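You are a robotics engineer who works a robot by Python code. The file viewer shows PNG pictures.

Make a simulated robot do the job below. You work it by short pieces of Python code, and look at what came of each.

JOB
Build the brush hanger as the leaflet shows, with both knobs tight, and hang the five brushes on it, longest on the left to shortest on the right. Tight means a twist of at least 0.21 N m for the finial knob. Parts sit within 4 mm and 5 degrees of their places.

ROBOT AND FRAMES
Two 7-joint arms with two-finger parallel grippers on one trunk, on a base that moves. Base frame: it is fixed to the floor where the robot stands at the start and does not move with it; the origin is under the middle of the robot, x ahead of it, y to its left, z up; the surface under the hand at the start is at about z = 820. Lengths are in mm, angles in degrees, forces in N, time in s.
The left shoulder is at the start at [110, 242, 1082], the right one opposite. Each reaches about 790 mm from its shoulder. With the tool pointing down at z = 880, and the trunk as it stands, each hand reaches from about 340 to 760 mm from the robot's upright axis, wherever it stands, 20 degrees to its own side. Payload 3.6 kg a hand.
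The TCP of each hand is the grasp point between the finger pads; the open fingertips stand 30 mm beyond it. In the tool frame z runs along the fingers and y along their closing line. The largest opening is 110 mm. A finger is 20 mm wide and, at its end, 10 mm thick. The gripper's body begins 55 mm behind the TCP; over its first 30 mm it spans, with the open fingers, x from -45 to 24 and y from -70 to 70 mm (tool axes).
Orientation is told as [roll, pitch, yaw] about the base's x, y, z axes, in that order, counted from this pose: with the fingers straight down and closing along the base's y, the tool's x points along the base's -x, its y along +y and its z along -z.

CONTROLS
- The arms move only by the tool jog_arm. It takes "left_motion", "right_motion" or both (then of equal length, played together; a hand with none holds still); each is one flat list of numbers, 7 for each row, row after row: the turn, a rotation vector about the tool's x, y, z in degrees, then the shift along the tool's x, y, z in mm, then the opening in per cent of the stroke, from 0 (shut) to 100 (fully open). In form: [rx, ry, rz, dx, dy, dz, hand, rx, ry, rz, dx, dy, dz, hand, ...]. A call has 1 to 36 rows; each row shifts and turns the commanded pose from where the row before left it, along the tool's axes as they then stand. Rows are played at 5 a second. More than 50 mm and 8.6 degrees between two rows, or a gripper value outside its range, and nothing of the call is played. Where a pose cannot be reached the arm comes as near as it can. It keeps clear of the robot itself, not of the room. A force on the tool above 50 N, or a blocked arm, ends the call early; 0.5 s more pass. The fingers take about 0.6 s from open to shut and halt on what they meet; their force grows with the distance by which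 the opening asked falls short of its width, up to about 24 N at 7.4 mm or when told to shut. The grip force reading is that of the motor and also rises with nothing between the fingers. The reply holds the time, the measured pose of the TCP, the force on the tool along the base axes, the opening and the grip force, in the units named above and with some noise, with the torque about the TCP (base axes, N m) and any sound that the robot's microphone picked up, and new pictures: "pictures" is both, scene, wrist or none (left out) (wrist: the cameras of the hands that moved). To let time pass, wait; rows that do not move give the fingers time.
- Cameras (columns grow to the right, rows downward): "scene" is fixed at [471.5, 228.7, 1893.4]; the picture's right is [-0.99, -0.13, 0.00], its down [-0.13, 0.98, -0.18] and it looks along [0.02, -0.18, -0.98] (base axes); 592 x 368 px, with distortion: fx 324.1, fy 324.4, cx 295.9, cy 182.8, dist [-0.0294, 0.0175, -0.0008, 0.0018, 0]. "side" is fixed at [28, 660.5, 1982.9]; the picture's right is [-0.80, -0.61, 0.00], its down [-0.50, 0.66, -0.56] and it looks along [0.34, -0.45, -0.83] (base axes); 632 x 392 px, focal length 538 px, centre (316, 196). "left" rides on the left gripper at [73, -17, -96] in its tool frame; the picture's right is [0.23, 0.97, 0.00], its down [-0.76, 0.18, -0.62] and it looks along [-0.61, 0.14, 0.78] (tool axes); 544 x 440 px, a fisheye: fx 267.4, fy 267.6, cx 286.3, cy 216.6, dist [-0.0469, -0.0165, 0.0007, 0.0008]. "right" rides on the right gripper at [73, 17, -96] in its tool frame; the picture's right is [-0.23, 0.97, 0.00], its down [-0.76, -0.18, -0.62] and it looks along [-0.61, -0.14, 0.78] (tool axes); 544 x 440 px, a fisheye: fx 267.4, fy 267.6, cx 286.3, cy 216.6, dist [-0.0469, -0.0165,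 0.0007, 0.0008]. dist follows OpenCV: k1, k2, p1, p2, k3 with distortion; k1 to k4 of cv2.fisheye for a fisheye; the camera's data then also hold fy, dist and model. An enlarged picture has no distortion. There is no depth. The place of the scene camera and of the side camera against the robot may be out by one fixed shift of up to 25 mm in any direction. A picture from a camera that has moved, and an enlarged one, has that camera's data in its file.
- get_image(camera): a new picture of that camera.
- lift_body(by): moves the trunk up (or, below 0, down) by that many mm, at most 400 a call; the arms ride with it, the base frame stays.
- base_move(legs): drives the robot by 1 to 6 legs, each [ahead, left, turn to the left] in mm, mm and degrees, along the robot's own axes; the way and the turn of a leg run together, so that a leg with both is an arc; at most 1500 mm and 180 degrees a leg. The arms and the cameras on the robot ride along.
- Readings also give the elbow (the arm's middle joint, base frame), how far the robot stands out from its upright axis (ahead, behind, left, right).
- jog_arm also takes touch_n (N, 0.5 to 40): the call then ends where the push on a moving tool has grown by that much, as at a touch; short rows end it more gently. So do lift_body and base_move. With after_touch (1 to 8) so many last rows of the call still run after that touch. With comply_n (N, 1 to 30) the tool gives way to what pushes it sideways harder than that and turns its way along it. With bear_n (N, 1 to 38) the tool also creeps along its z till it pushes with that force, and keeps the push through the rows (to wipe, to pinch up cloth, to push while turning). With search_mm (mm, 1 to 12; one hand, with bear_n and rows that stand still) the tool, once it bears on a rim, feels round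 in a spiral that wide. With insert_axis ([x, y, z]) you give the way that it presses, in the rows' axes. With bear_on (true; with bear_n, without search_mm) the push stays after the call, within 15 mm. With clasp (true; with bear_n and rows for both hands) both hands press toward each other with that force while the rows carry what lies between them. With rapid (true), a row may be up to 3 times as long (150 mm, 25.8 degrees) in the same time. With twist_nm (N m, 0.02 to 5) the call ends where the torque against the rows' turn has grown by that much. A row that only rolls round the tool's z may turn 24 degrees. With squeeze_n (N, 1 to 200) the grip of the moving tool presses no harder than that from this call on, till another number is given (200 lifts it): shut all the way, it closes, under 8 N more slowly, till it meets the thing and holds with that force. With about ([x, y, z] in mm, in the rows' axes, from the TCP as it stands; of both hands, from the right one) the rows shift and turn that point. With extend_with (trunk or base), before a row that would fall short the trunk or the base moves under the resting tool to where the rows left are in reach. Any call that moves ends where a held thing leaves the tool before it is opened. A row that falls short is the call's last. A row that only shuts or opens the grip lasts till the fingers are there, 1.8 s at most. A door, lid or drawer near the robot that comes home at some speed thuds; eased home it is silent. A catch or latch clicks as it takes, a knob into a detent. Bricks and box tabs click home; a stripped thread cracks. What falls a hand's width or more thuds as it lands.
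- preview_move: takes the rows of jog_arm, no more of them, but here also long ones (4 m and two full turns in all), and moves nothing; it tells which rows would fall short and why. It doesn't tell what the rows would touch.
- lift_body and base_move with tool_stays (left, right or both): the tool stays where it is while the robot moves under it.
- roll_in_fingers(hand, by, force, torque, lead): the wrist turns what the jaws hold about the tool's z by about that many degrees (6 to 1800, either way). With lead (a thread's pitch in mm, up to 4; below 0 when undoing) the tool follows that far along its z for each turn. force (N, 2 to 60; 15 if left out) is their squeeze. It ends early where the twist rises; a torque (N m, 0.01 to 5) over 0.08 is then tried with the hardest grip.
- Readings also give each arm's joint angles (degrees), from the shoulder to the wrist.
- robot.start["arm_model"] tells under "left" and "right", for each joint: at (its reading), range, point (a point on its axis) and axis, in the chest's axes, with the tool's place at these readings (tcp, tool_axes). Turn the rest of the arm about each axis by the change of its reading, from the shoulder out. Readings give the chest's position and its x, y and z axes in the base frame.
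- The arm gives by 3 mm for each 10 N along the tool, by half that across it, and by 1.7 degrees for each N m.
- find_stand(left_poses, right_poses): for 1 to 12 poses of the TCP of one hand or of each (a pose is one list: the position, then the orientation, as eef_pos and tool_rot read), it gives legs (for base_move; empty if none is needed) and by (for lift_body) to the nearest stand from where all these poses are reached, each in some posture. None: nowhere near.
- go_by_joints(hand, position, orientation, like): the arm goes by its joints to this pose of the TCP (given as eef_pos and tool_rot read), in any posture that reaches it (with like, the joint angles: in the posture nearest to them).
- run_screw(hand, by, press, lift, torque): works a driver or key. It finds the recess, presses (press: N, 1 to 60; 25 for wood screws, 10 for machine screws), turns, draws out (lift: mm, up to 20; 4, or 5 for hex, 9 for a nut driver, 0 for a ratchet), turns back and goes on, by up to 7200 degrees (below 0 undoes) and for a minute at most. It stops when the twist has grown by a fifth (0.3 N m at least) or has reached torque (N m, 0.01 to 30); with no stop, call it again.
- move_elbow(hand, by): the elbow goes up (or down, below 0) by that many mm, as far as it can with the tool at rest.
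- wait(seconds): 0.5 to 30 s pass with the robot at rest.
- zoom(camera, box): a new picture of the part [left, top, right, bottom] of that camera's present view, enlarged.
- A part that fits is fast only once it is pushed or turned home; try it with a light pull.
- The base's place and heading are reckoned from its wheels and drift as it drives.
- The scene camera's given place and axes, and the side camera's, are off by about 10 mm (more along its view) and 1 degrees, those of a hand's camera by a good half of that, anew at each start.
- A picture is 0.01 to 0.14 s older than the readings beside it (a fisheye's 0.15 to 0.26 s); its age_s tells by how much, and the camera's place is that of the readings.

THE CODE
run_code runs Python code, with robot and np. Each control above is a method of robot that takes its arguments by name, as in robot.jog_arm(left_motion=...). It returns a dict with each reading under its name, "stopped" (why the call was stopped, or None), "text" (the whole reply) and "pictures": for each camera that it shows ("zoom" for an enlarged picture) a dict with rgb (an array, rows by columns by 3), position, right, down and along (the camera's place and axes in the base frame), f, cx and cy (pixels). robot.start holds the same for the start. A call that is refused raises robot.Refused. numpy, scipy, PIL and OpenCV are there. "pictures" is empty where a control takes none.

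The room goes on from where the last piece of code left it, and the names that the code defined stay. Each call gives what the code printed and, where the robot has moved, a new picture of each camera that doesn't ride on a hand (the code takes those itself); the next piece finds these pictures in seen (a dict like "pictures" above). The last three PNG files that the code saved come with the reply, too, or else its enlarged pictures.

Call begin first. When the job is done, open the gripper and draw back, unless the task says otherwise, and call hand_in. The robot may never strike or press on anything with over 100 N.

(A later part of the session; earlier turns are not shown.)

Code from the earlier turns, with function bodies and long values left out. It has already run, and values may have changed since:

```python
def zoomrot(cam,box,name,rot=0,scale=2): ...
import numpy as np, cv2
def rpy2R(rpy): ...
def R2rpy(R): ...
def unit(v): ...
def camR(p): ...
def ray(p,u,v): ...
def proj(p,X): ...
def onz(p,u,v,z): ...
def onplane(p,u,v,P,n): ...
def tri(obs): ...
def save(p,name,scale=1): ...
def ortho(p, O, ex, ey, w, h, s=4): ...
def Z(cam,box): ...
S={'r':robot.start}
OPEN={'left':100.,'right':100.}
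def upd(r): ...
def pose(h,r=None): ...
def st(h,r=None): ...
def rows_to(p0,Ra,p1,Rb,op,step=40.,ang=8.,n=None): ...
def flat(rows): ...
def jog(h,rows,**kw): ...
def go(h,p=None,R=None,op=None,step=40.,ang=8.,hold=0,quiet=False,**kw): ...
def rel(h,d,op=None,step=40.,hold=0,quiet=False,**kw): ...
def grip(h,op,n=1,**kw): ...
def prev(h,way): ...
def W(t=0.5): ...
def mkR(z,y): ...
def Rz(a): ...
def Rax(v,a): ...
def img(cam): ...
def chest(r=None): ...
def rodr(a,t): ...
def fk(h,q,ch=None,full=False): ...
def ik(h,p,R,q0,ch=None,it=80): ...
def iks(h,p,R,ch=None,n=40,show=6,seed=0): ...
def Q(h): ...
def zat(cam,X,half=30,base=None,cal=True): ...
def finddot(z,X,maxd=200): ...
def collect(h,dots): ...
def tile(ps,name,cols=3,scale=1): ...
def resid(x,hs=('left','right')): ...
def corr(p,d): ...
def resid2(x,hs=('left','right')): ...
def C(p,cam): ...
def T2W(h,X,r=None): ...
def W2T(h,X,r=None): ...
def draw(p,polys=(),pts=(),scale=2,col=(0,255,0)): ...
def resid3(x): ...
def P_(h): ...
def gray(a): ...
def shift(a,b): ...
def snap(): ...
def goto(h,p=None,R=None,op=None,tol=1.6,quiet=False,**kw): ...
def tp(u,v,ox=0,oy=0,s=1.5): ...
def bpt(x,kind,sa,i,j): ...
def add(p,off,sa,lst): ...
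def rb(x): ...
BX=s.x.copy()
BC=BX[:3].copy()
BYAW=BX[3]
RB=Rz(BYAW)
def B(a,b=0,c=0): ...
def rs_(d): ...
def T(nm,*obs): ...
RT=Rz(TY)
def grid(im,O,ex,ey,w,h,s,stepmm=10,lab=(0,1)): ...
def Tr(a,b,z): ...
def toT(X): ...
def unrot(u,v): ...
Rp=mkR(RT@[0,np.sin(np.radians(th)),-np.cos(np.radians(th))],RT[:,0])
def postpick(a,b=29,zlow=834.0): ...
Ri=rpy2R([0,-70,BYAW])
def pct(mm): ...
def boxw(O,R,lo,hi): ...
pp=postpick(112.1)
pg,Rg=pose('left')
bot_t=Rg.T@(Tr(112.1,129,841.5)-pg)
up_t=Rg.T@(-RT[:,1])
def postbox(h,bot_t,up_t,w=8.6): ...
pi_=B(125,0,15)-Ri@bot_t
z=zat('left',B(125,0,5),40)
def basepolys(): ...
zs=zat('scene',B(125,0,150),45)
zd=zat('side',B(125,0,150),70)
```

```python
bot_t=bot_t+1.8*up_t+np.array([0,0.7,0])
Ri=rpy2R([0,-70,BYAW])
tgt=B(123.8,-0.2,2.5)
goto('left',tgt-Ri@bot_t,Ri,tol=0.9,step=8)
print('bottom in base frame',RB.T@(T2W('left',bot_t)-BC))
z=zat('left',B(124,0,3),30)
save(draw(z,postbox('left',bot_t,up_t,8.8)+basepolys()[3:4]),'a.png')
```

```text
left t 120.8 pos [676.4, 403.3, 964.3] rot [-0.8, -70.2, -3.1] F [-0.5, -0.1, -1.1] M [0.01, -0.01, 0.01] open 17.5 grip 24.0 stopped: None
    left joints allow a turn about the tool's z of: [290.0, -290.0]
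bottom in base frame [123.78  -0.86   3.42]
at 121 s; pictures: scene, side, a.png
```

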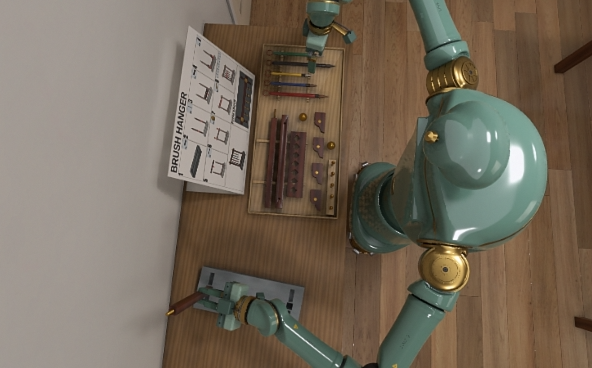

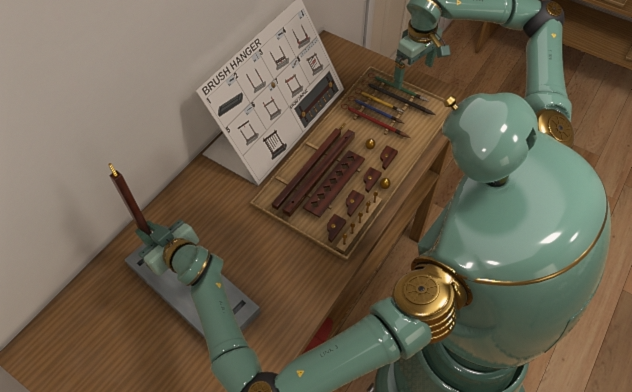

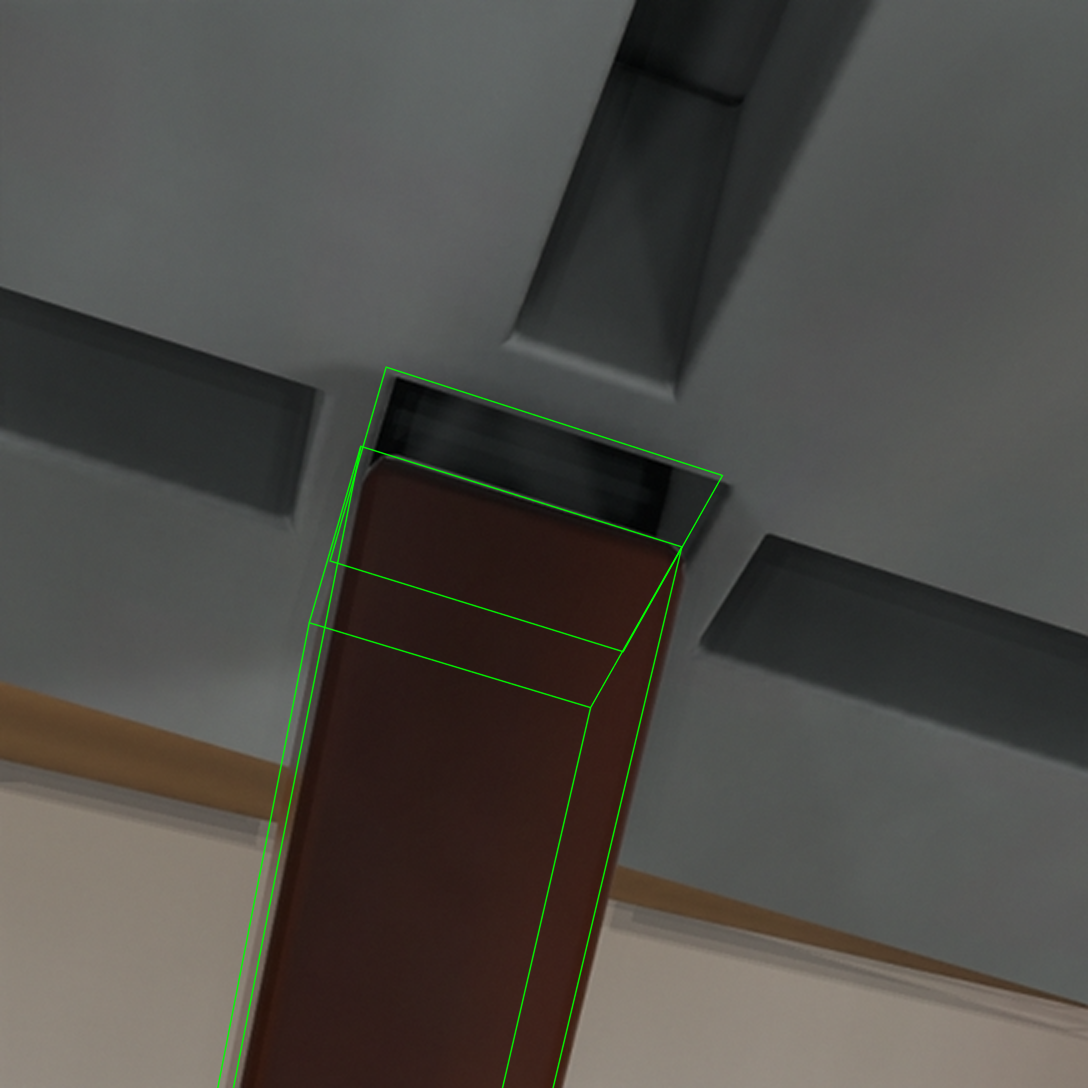

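```python
def press(h,axis_w,n=20,search=4,rows=10,**kw):
    p,R=pose(h); ax=R.T@unit(axis_w)
    k=dict(bear_n=n,insert_axis=[float(a) for a in ax]); 
    if search: k['search_mm']=search
    r=jog(h,[[0,0,0,0,0,0,OPEN[h]]]*rows,**k,**kw); st(h,r); return r
r=press('left',[0,0,-1],20,4)
print('bottom in base frame',RB.T@(T2W('left',bot_t)-BC))
z=zat('left',B(124,0,3),40)
save(draw(z,postbox('left',bot_t,up_t,8.8)+basepolys()[3:4]),'a.png')
```

```text
left t 138.0 pos [676.3, 403.2, 956.6] rot [-0.2, -71.1, -2.7] F [1.2, 0.0, 6.6] M [0.07, -0.24, -0.02] open 17.5 grip 24.1 stopped: None
    left joints allow a turn about the tool's z of: [290.0, -220.0] | the left tool went since the first touch: [-0.3, -0.2, -2.3]
bottom in base frame [125.36  -0.09  -3.83]
at 138 s; pictures: scene, side, a.png
```

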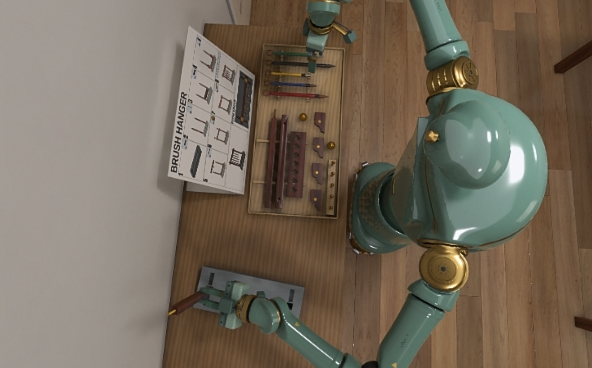

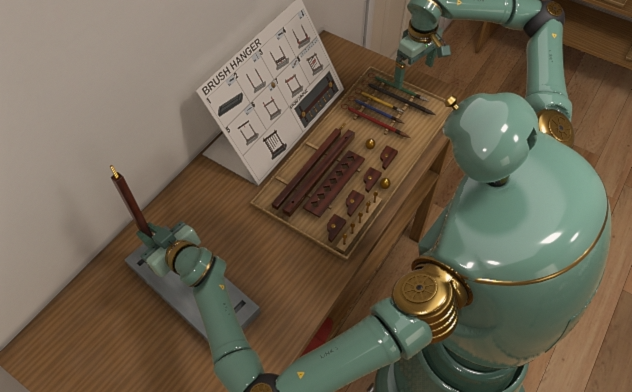

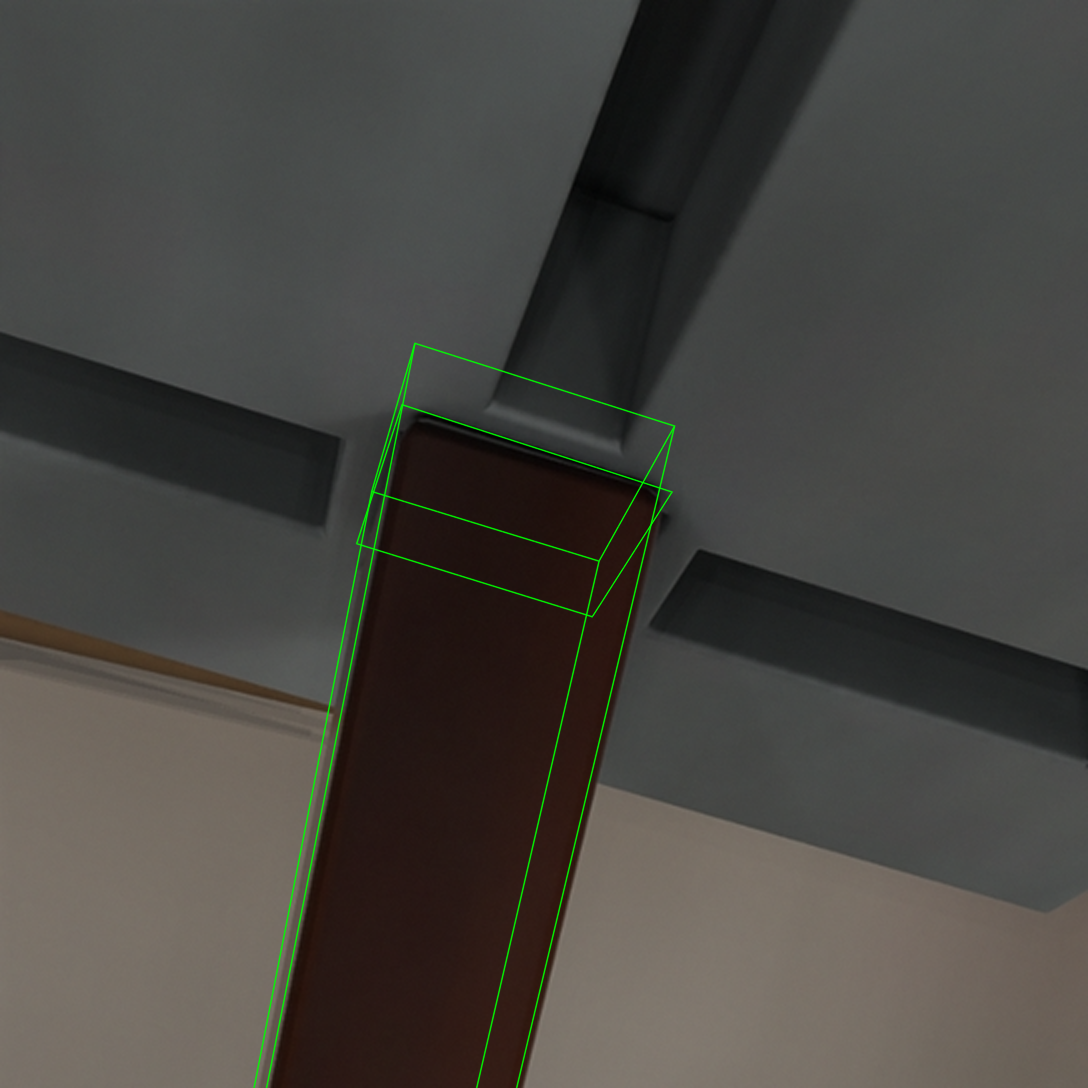

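```python
print(S['r']['text'])
zs=zat('scene',B(125,0,150),45); save(draw(zs,postbox('left',bot_t,up_t)),'b.png')
zd=zat('side',B(125,0,150),70); save(draw(zd,postbox('left',bot_t,up_t)),'c.png')
z=zat('left',B(118,0,0),20); save(z,'a.png',2)
```

```text
time: 138.0
left_eef_pos: [676.3, 403.2, 956.6]
left_tool_rot: [-0.2, -71.1, -2.7]
left_contact_force: [1.2, 0.0, 6.6]
left_mean force: [0.07, -0.13, 6.78]
left_moment: [0.07, -0.24, -0.02]
left_opening: 17.5
left_grip_force: 24.1
left_joint angles: [82.1, 70.7, -74.3, 100.6, 32.9, -34.5, 72.1]
left_elbow: [232.1, 527.8, 1042.8]
right_eef_pos: [469.3, -330.7, 1020.0]
right_tool_rot: [-0.1, -0.1, -10.0]
right_contact_force: [-0.2, -0.2, -0.2]
right_mean force: [0.0, 0.01, 0.01]
right_moment: [0.0, 0.02, 0.03]
right_opening: 110.0
right_grip_force: 0.0
right_joint angles: [131.1, 64.9, -99.4, 110.2, -118.0, 124.5, -168.0]
right_elbow: [250.4, -512.1, 1150.0]
left joints allow a turn about the tool's z of: [290.0, -220.0]
the left tool went since the first touch: [-0.3, -0.2, -2.3]
trunk travel left (down, up): [-203.0, 560.0]
robot x, y, heading: [-0.3, 4.7, -0.0]
stands out: [708.0, 270.0, 594.0, 581.0]
chest position: [89.4, -1.2, 1090.2]
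chest axes: [[0.9688, 0.0, -0.2477], [0.0001, 1.0, 0.0005], [0.2477, -0.0005, 0.9688]]
at 138 s; pictures: b.png, c.png, a.png
```

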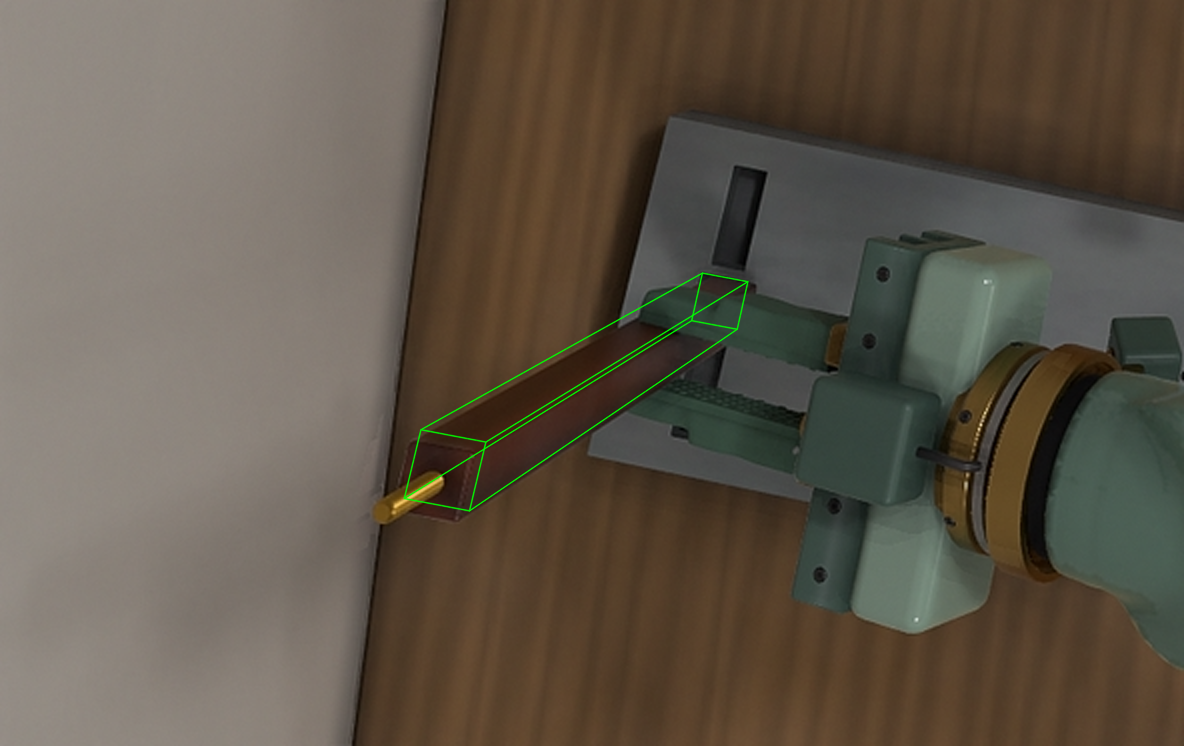

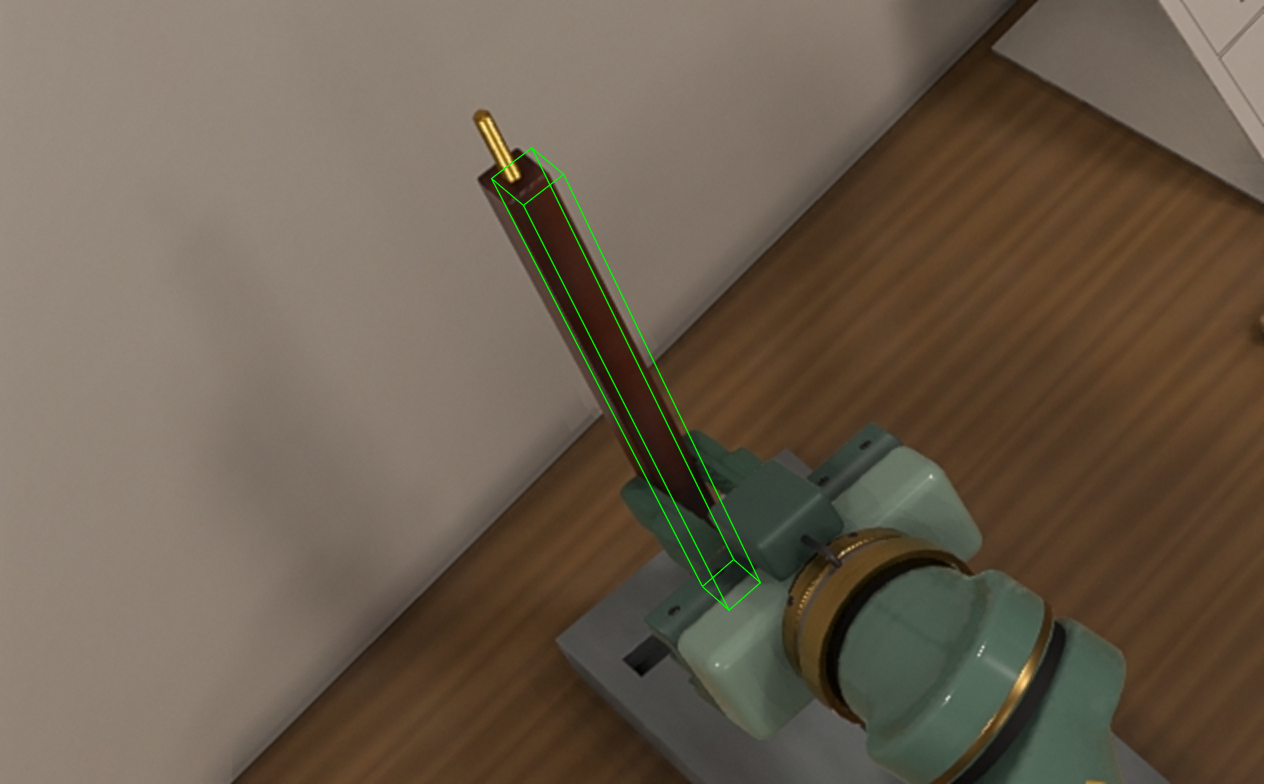

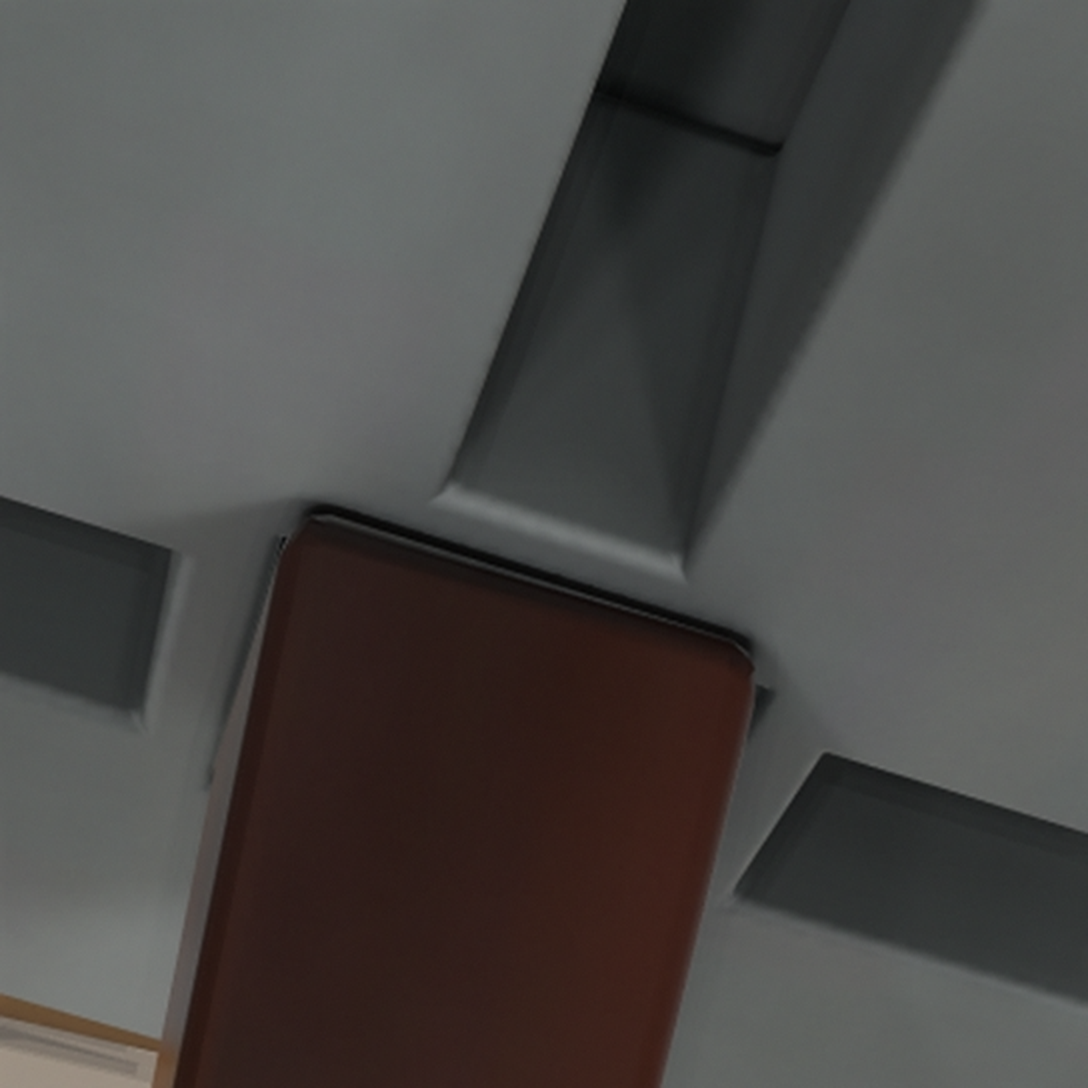

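```python
def toB(X): return RB.T@(np.array(X)-BC)
def pb(p,u,v,s=2,dz=0): return toB(onz(p,*tp(u,v,0,0,s),BC[2]+dz))
f1,f2,s1,s2=pb(z,318,516),pb(z,745,648),pb(z,280,537),pb(z,772,688)
print(f1,f2,s1,s2)
foot=(f1+f2)/2+[8.4,0,0]; sock=(s1+s2)/2+[9.2,0,0]; print(foot,sock)
bot_t=W2T('left',B(*foot)); print(bot_t)
rel('left',[0,0,5],hold=2)
goto('left',B(sock[0],sock[1]+0.2,2.0)-Ri@bot_t,Ri,tol=0.8,step=8)
print('bottom in base frame',toB(T2W('left',bot_t)))
z=zat('left',B(118,0,0),20); save(draw(z,postbox('left',bot_t,up_t,8.8)[:1]+basepolys()[3:4]),'a.png')
```

```text
[115.88  -7.71   0.  ] [115.55   8.2    0.  ] [117.83  -8.74   0.  ] [117.41   9.88   0.  ]
[124.12   0.24   0.  ] [126.82   0.57   0.  ]
[89.01  1.05 60.  ]
left t 138.6 pos [674.6, 405.1, 959.5] rot [-0.8, -70.5, -2.5] F [-0.2, -0.9, -0.7] M [0.02, 0.06, 0.0] open 17.5 grip 23.7 stopped: None
    left joints allow a turn about the tool's z of: [290.0, -220.0]
left t 140.7 pos [680.5, 404.7, 960.4] rot [0.5, -69.8, -4.2] F [0.9, 0.5, -1.9] M [0.01, 0.05, 0.04] open 17.5 grip 23.3 stopped: None
    left joints allow a turn about the tool's z of: [290.0, -290.0]
bottom in base frame [125.87   2.03   3.2 ]
at 141 s; pictures: scene, side, a.png
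```

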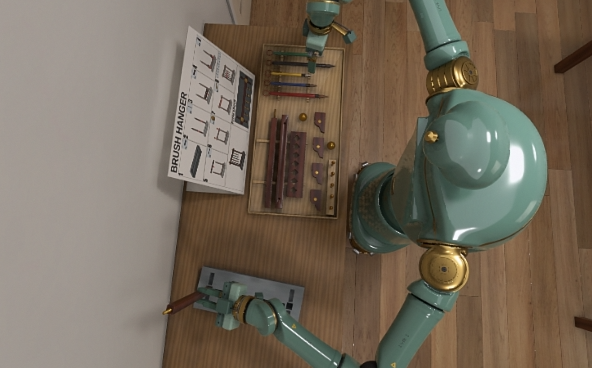

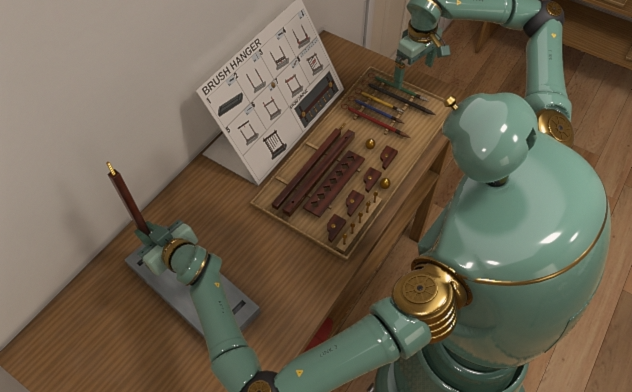

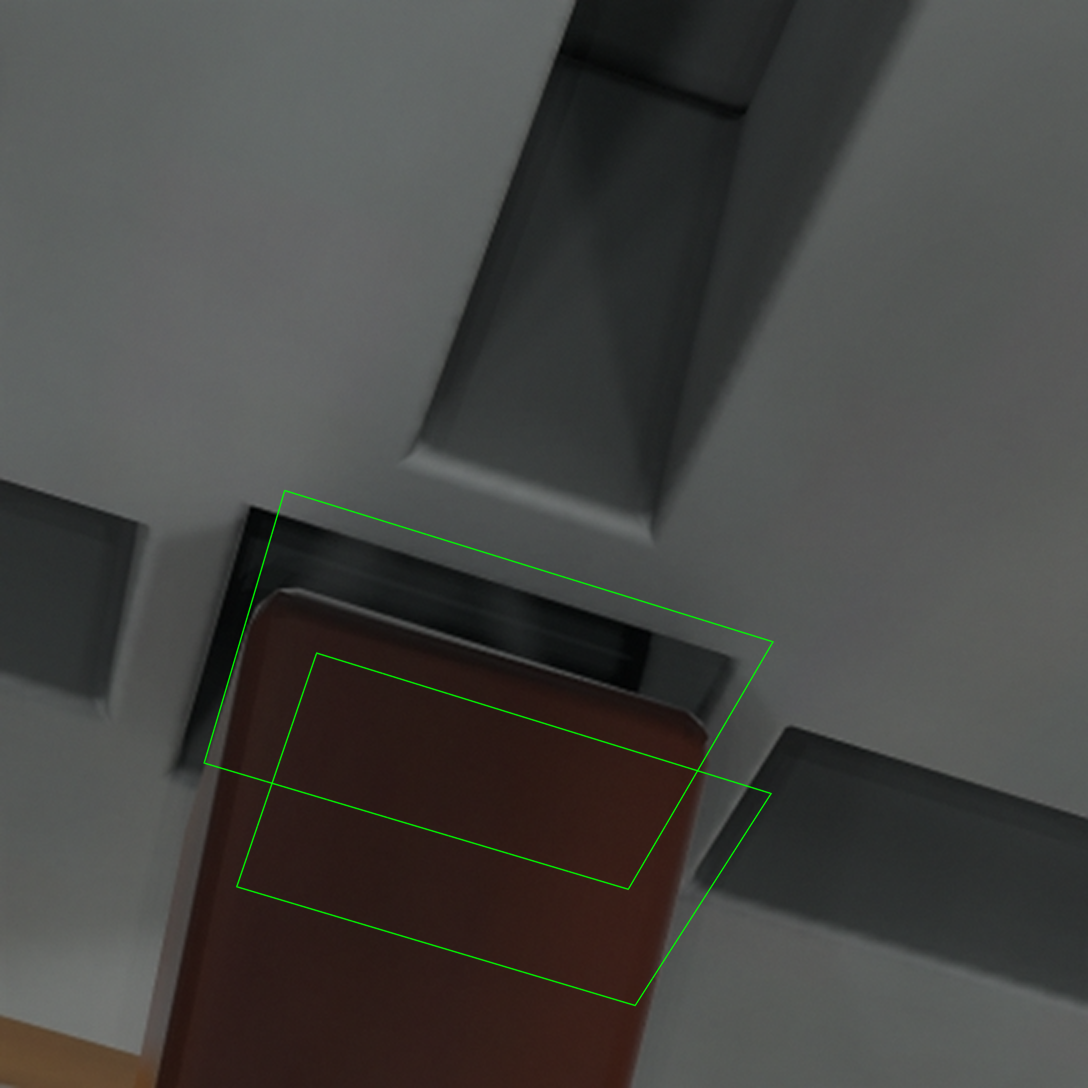

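```python
s1,s2=pb(z,248,508),pb(z,737,657); print('sock',(s1+s2)/2+[9.2,0,0])
for h in(1,2,3):
    f1,f2=pb(z,285,590,dz=h),pb(z,694,712,dz=h); print(h,(f1+f2)/2+[8.4,0,0],np.linalg.norm(f1-f2))
r=rel('left',[0,0,-8],step=1,touch_n=2)
z=zat('left',B(118,0,0),20); save(z,'a.png',2)
```

```text
sock [125.68  -0.96   0.  ]
1 [126.8   -0.34   1.  ] 15.777217419396235
2 [124.77  -0.58   2.  ] 15.548194349445165
3 [122.73  -0.82   3.  ] 15.319171279494087
left t 142.4 pos [680.0, 404.4, 957.2] rot [0.1, -70.2, -3.9] F [2.0, -1.0, -0.1] M [0.0, -0.05, 0.01] open 17.5 grip 23.8 stopped: stopped in row 6 (left hand): the force on the tool changed by as much as was asked; the commanded pose now lies on the row's line, as far along as the tool got
    left joints allow a turn about the tool's z of: [290.0, -290.0] | stopped in row 6 (left hand): the force on the tool changed by as much as was asked; the commanded pose now lies on the row's line, as far along as the tool got
at 142 s; pictures: scene, side, a.png
```

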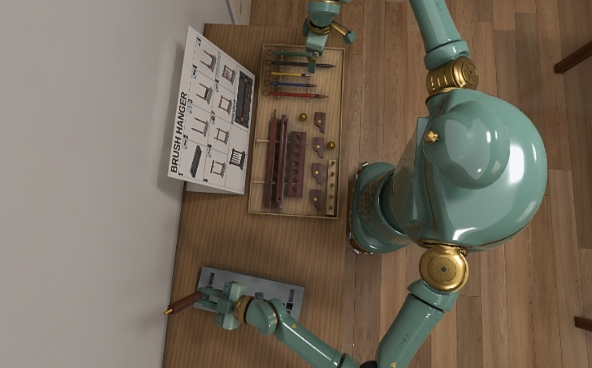

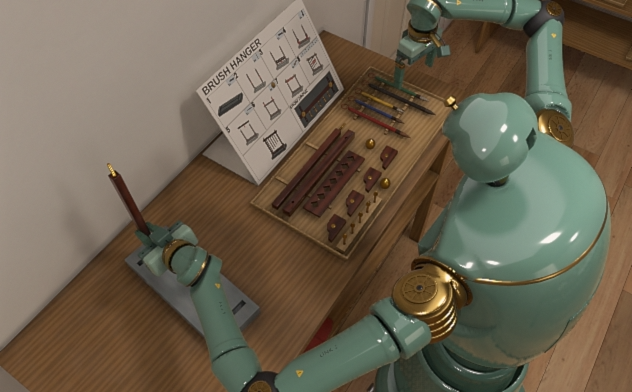

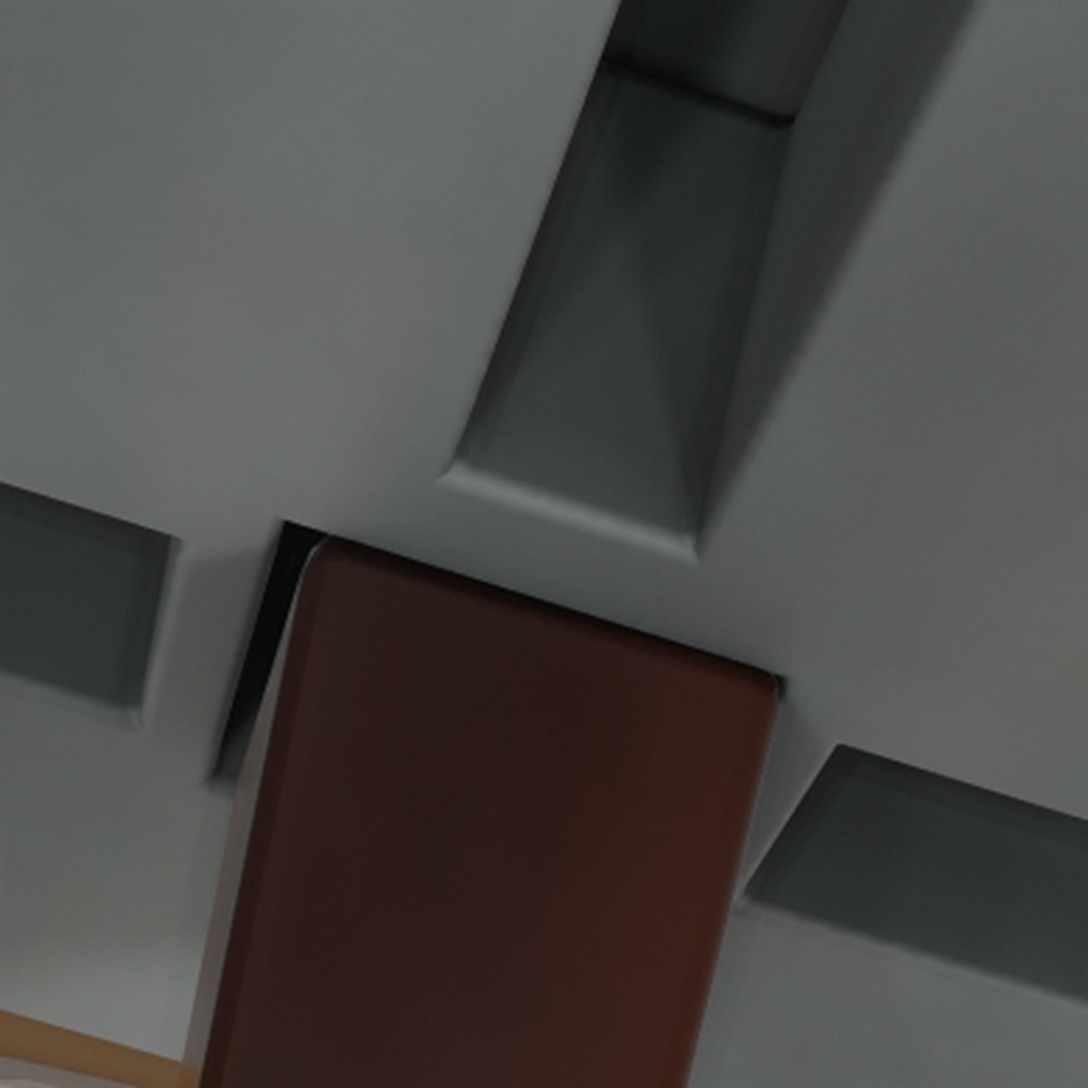

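```python
r=rel('left',[0.5,-0.5,-12],step=1.5,touch_n=10,hold=2)
print(S['r'].get('left_mean force'))
z=zat('left',B(118,0,0),30); save(z,'a.png',1.5)
```

```text
left t 144.7 pos [681.7, 404.3, 946.4] rot [-0.2, -70.2, -3.1] F [1.1, -0.3, -0.3] M [-0.04, -0.06, -0.03] open 17.5 grip 24.3 stopped: None
    left joints allow a turn about the tool's z of: [300.0, -290.0]
[0.39, -0.71, -0.5]
at 145 s; pictures: scene, side, a.png
```

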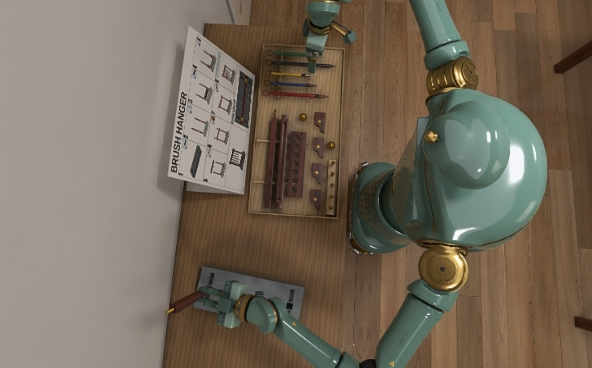

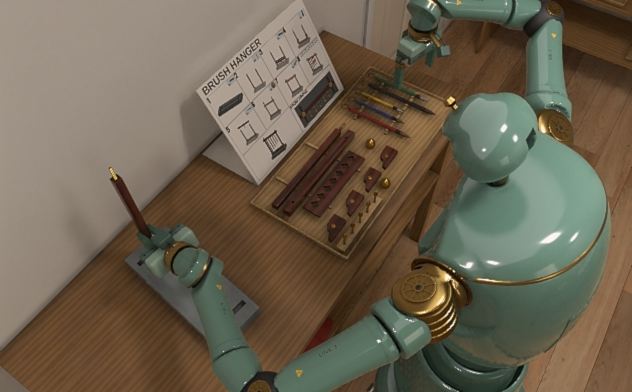

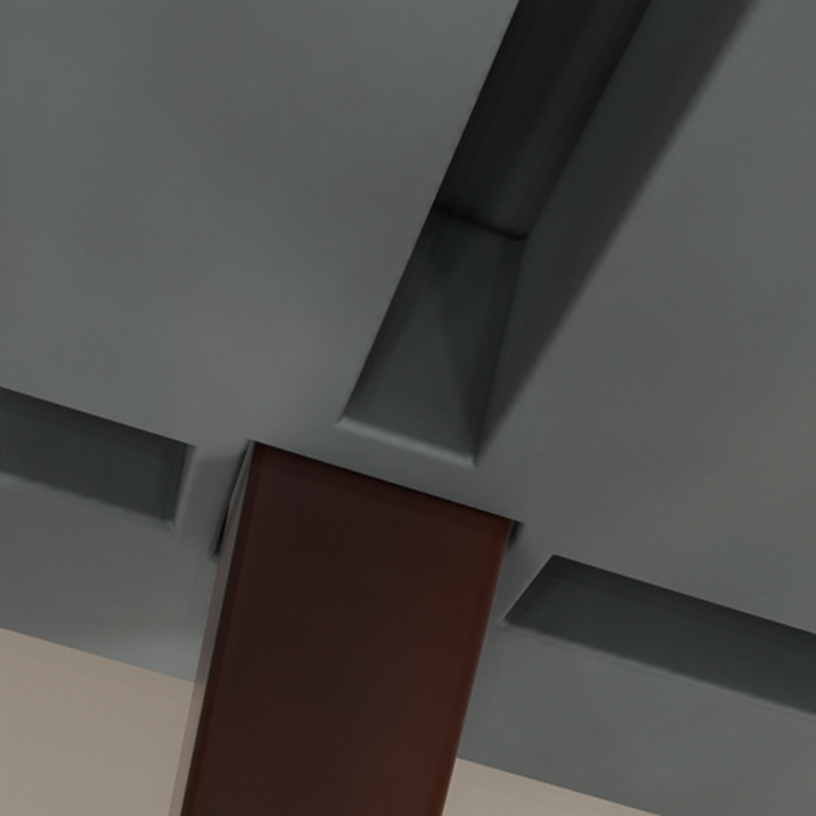

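```python
r=rel('left',[0,0,-22],step=1.5,touch_n=12,hold=2)
print(toB(T2W('left',bot_t)))
```

```text
left t 148.0 pos [682.7, 404.6, 933.7] rot [-1.0, -70.3, -2.7] F [-2.5, -1.4, 3.4] M [-0.07, 0.03, -0.03] open 17.5 grip 23.6 stopped: stopped in row 14 (left hand): the force on the tool changed by as much as was asked; the commanded pose now lies on the row's line, as far along as the tool got
    left joints allow a turn about the tool's z of: [300.0, -290.0] | stopped in row 14 (left hand): the force on the tool changed by as much as was asked; the commanded pose now lies on the row's line, as far along as the tool got
[128.98   1.19 -23.28]
at 148 s; pictures: scene, side
```

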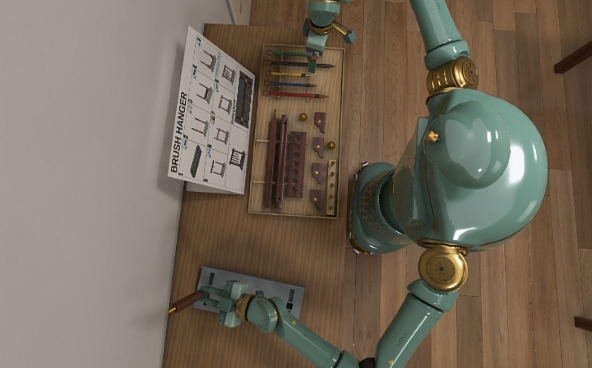

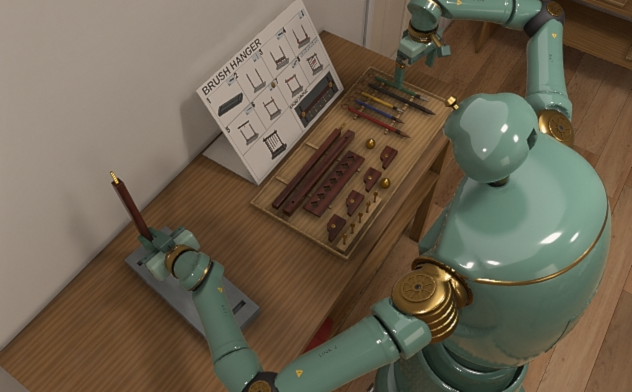

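```python
def MF(h): return np.array(S['r'].get(h+'_mean force',S['r'][h+'_contact_force']))
rel('left',[-0.8,-0.3,0],hold=2,quiet=True); print(MF('left'))
r=press('left',[0,0,-1],25,None,rows=12); print(MF('left'),toB(T2W('left',bot_t)))
W(0.5); print(MF('left'),toB(T2W('left',bot_t)))
```

```text
[ 1.04 -0.31  1.52]
left t 151.3 pos [680.2, 404.1, 925.1] rot [-0.1, -72.0, -3.5] F [0.5, 0.0, 20.5] M [0.03, -0.48, -0.01] open 17.6 grip 23.5 stopped: None
    left joints allow a turn about the tool's z of: [310.0, -290.0]
[ 0.01  0.3  18.13] [129.59   1.11 -31.05]
[ 0.15  0.17 20.16] [129.69   1.12 -31.15]
at 152 s; pictures: scene, side
```

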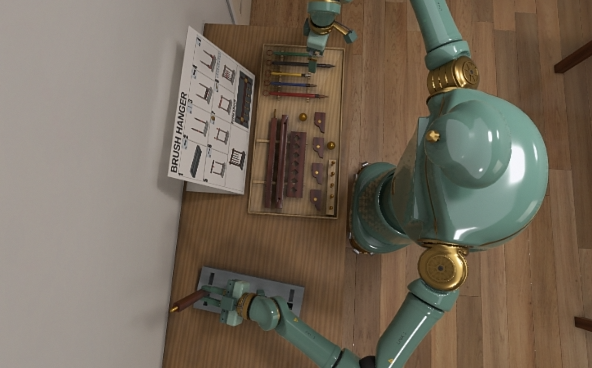

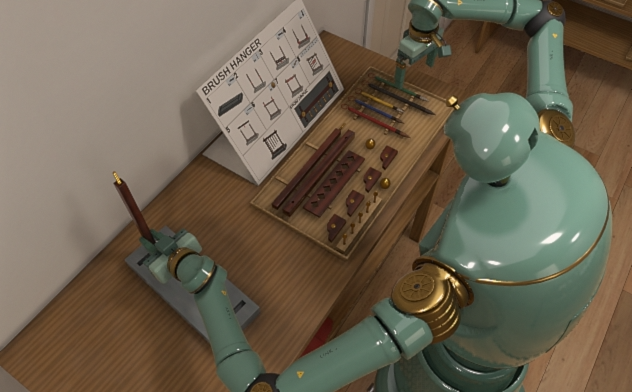

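```python
def topz(box=[95,155,145,200]): return Z('side',box)
t0=topz(); ims=[t0]
def sh(a,b):
    ga=cv2.GaussianBlur(gray(a['rgb']),(0,0),2); gb=cv2.GaussianBlur(gray(b['rgb']),(0,0),2)
    s,_=cv2.phaseCorrelate(ga-ga.mean(),gb-gb.mean(),cv2.createHanningWindow(ga.shape[::-1],cv2.CV_32F)); 
    wm=np.array([[1,0,s[0]],[0,1,s[1]]],np.float32)
    try: cc,wm=cv2.findTransformECC(ga,gb,wm,cv2.MOTION_TRANSLATION,(3,100,1e-6),None,5)
    except Exception as e: pass
    return wm[:,2]
print('px per mm up',proj(t0,B(125,0,276))-proj(t0,B(125,0,275)))
for i in range(5):
    rel('left',[0,0,2.5],hold=3,quiet=True); t=topz(); ims.append(t)
    print(P_('left'),S['r']['left_tool_rot'],MF('left'),sh(t0,t))
    if MF('left')[2]<-5: break
tile(ims,'a.png',3,0.7)
```

```text
px per mm up [[-1.34 -2.61]]
[680.7 404.1 925.1] [-0.2, -71.7, -3.3] [-0.69  0.7  18.51] [-4.28 -2.23]
[680.4 403.8 924.9] [0.0, -71.2, -3.5] [ 0.35 -0.43 13.17] [-9.21 -7.01]
[680.3 404.1 925. ] [-0.3, -70.9, -3.4] [ 1.44 -1.09  7.77] [-11.81  -3.7 ]
[680.6 404.  925.2] [-0.1, -70.6, -3.4] [ 2.32 -0.24  3.84] [-14.28  -6.92]
[680.2 403.9 925.2] [0.0, -70.3, -3.4] [ 2.66 -0.24  0.71] [-9.03 -5.44]
at 156 s; pictures: scene, side, a.png
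```

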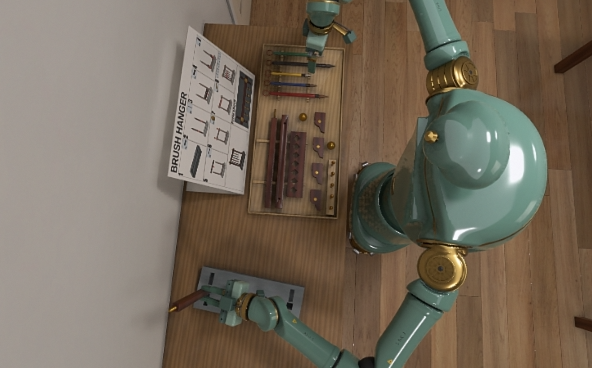

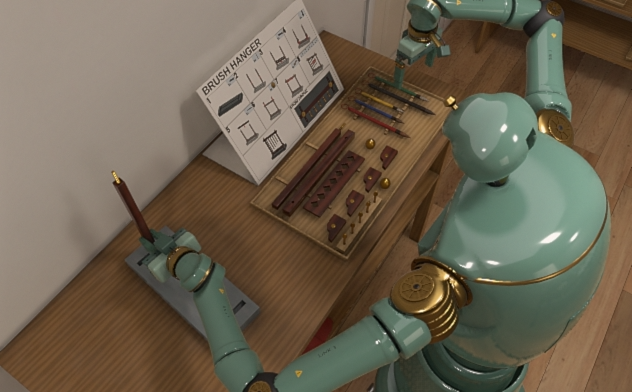

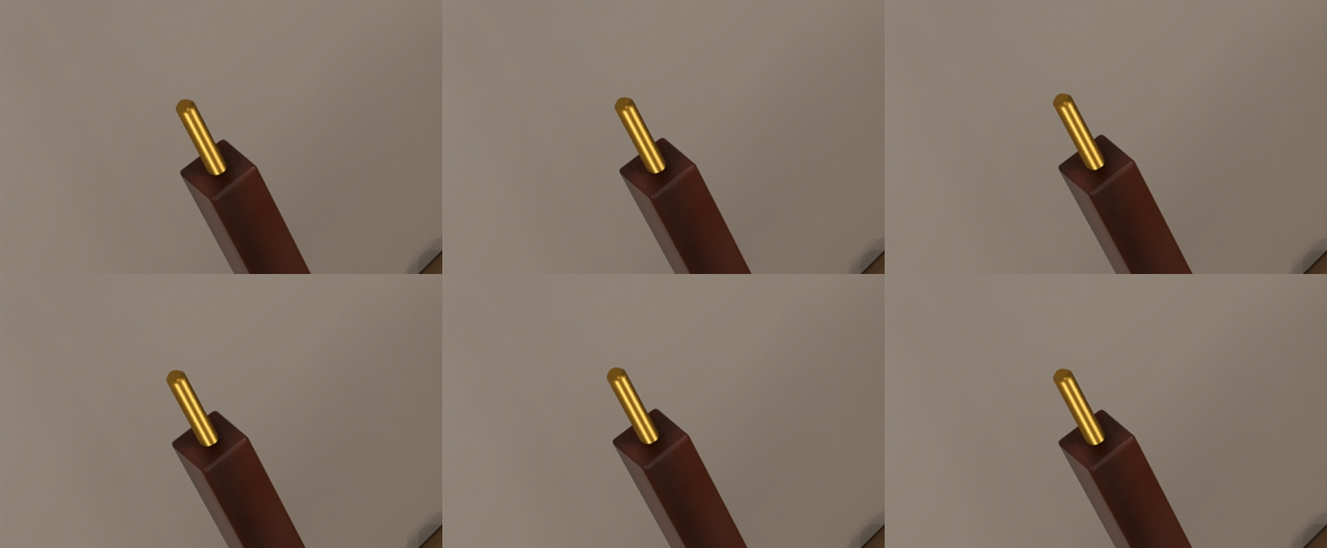

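```python
for i in range(3):
    rel('left',[0.4,0,2],hold=3,quiet=True); t=topz()
    print(P_('left'),S['r']['left_tool_rot'],MF('left'),sh(t0,t))
    if MF('left')[2]<-4: break
zs=zat('scene',B(125,0,150),45); save(draw(zs,boxw(B(125,0,0),RB,[-8.8,-8.8,0],[8.8,8.8,272])),'b.png')
```

```text
[681.3 402.4 926.1] [0.0, -69.9, -3.4] [ 0.44 -0.08 -0.87] [-17.78 -13.37]
[681.6 403.7 929.7] [-0.1, -69.7, -3.4] [-0.84 -0.2  -1.13] [-23.24 -20.89]
[681.9 402.7 931.4] [-0.1, -69.7, -3.4] [-1.09  0.03 -1.52] [-26.99 -26.83]
at 159 s; pictures: scene, side, b.png
```

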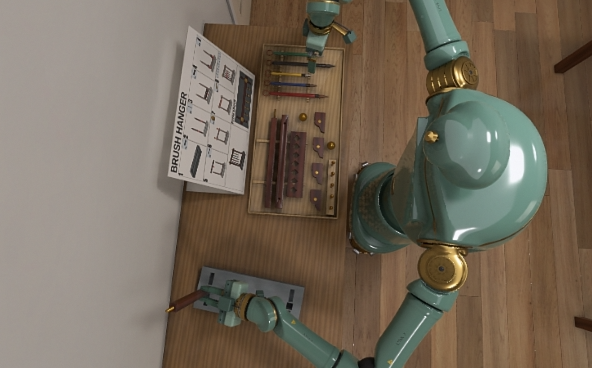

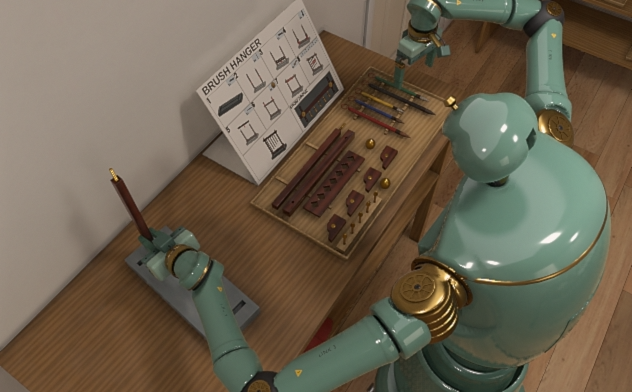

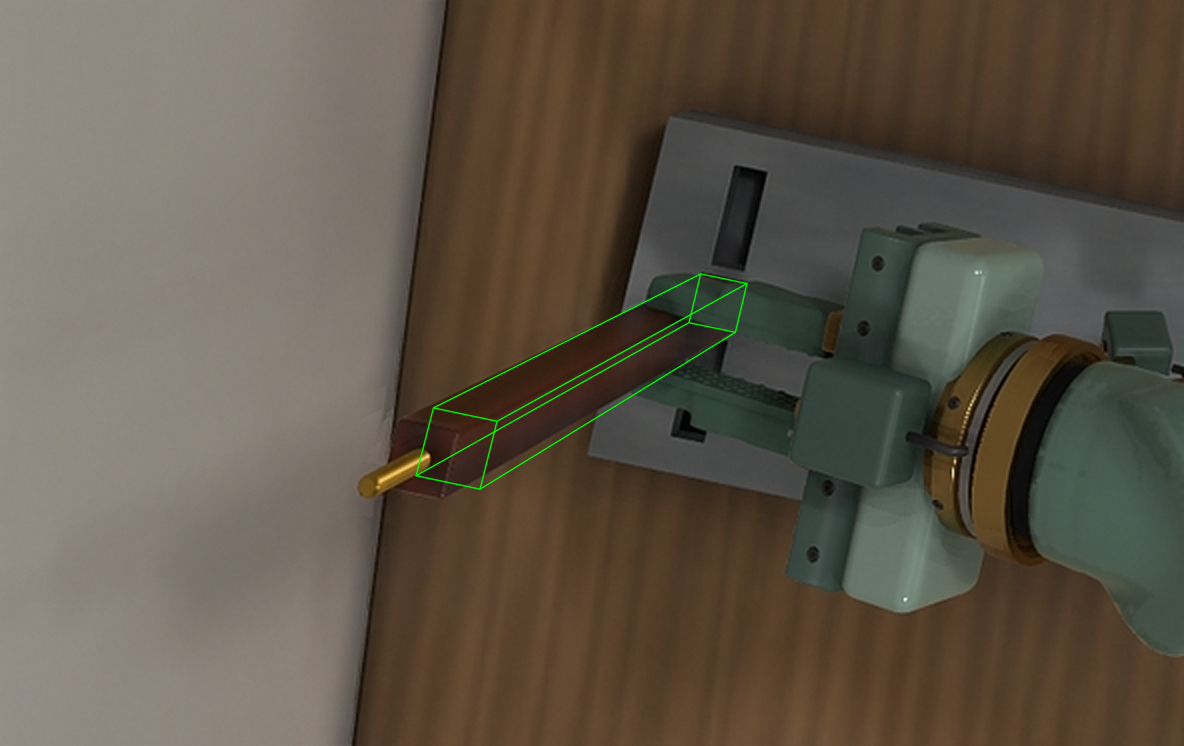

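```python
r=rel('left',[-1,0.5,-9],step=1.5,touch_n=6,hold=2)
print(MF('left'))
grip('left',pct(40),n=2)
p,R=pose('left')
go('left',p+RB@[-45,0,15],step=15)
goto('left',[470,418,960],rpy2R([0,0,BYAW]),op=100,step=30)
z1=zat('left',B(-125,0,-10),25)
def boost(p,g=0.5): 
    a=p['rgb'] if isinstance(p,dict) else p
    return (255*np.clip((a/255.)**g*1.2,0,1)).astype(np.uint8)
goto('left',[540,418,960],rpy2R([0,0,BYAW]),step=30)
z2=zat('left',B(-125,0,-10),25)
tile([boost(z1),boost(z2)],'a.png',2,1.5)
```

```text
left t 161.3 pos [680.0, 403.6, 927.1] rot [-0.3, -70.3, -3.2] F [-1.0, 0.1, 2.4] M [-0.02, 0.0, 0.0] open 17.1 grip 23.6 stopped: stopped in row 9 (left hand): the force on the tool changed by as much as was asked; the commanded pose now lies on the row's line, as far along as the tool got
    left joints allow a turn about the tool's z of: [300.0, -290.0] | stopped in row 9 (left hand): the force on the tool changed by as much as was asked; the commanded pose now lies on the row's line, as far along as the tool got
[ 0.8  -1.22  4.76]
left t 162.0 pos [681.8, 404.7, 924.4] rot [-0.3, -70.3, -3.2] F [-0.3, -0.3, -0.2] M [0.01, 0.02, -0.01] open 40.2 grip 0.0 stopped: None
    left joints allow a turn about the tool's z of: [300.0, -290.0]
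left t 163.5 pos [634.9, 406.7, 938.8] rot [-0.3, -70.4, -3.2] F [0.7, 0.1, -0.6] M [0.01, 0.0, 0.02] open 40.2 grip 0.1 stopped: None
    left joints allow a turn about the tool's z of: [290.0, -210.0]
left t 165.7 pos [471.2, 418.7, 959.6] rot [0.0, 0.0, -3.9] F [-0.5, 0.6, 0.1] M [-0.01, 0.0, 0.0] open 110.0 grip 0.1 stopped: None
    left joints allow a turn about the tool's z of: [270.0, -100.0]
left t 167.5 pos [539.2, 418.6, 960.0] rot [-0.1, 0.1, -3.5] F [-0.3, -0.7, -1.1] M [0.01, 0.0, 0.0] open 110.0 grip 0.0 stopped: None
    left joints allow a turn about the tool's z of: [260.0, -110.0]
at 168 s; pictures: scene, side, a.png
```

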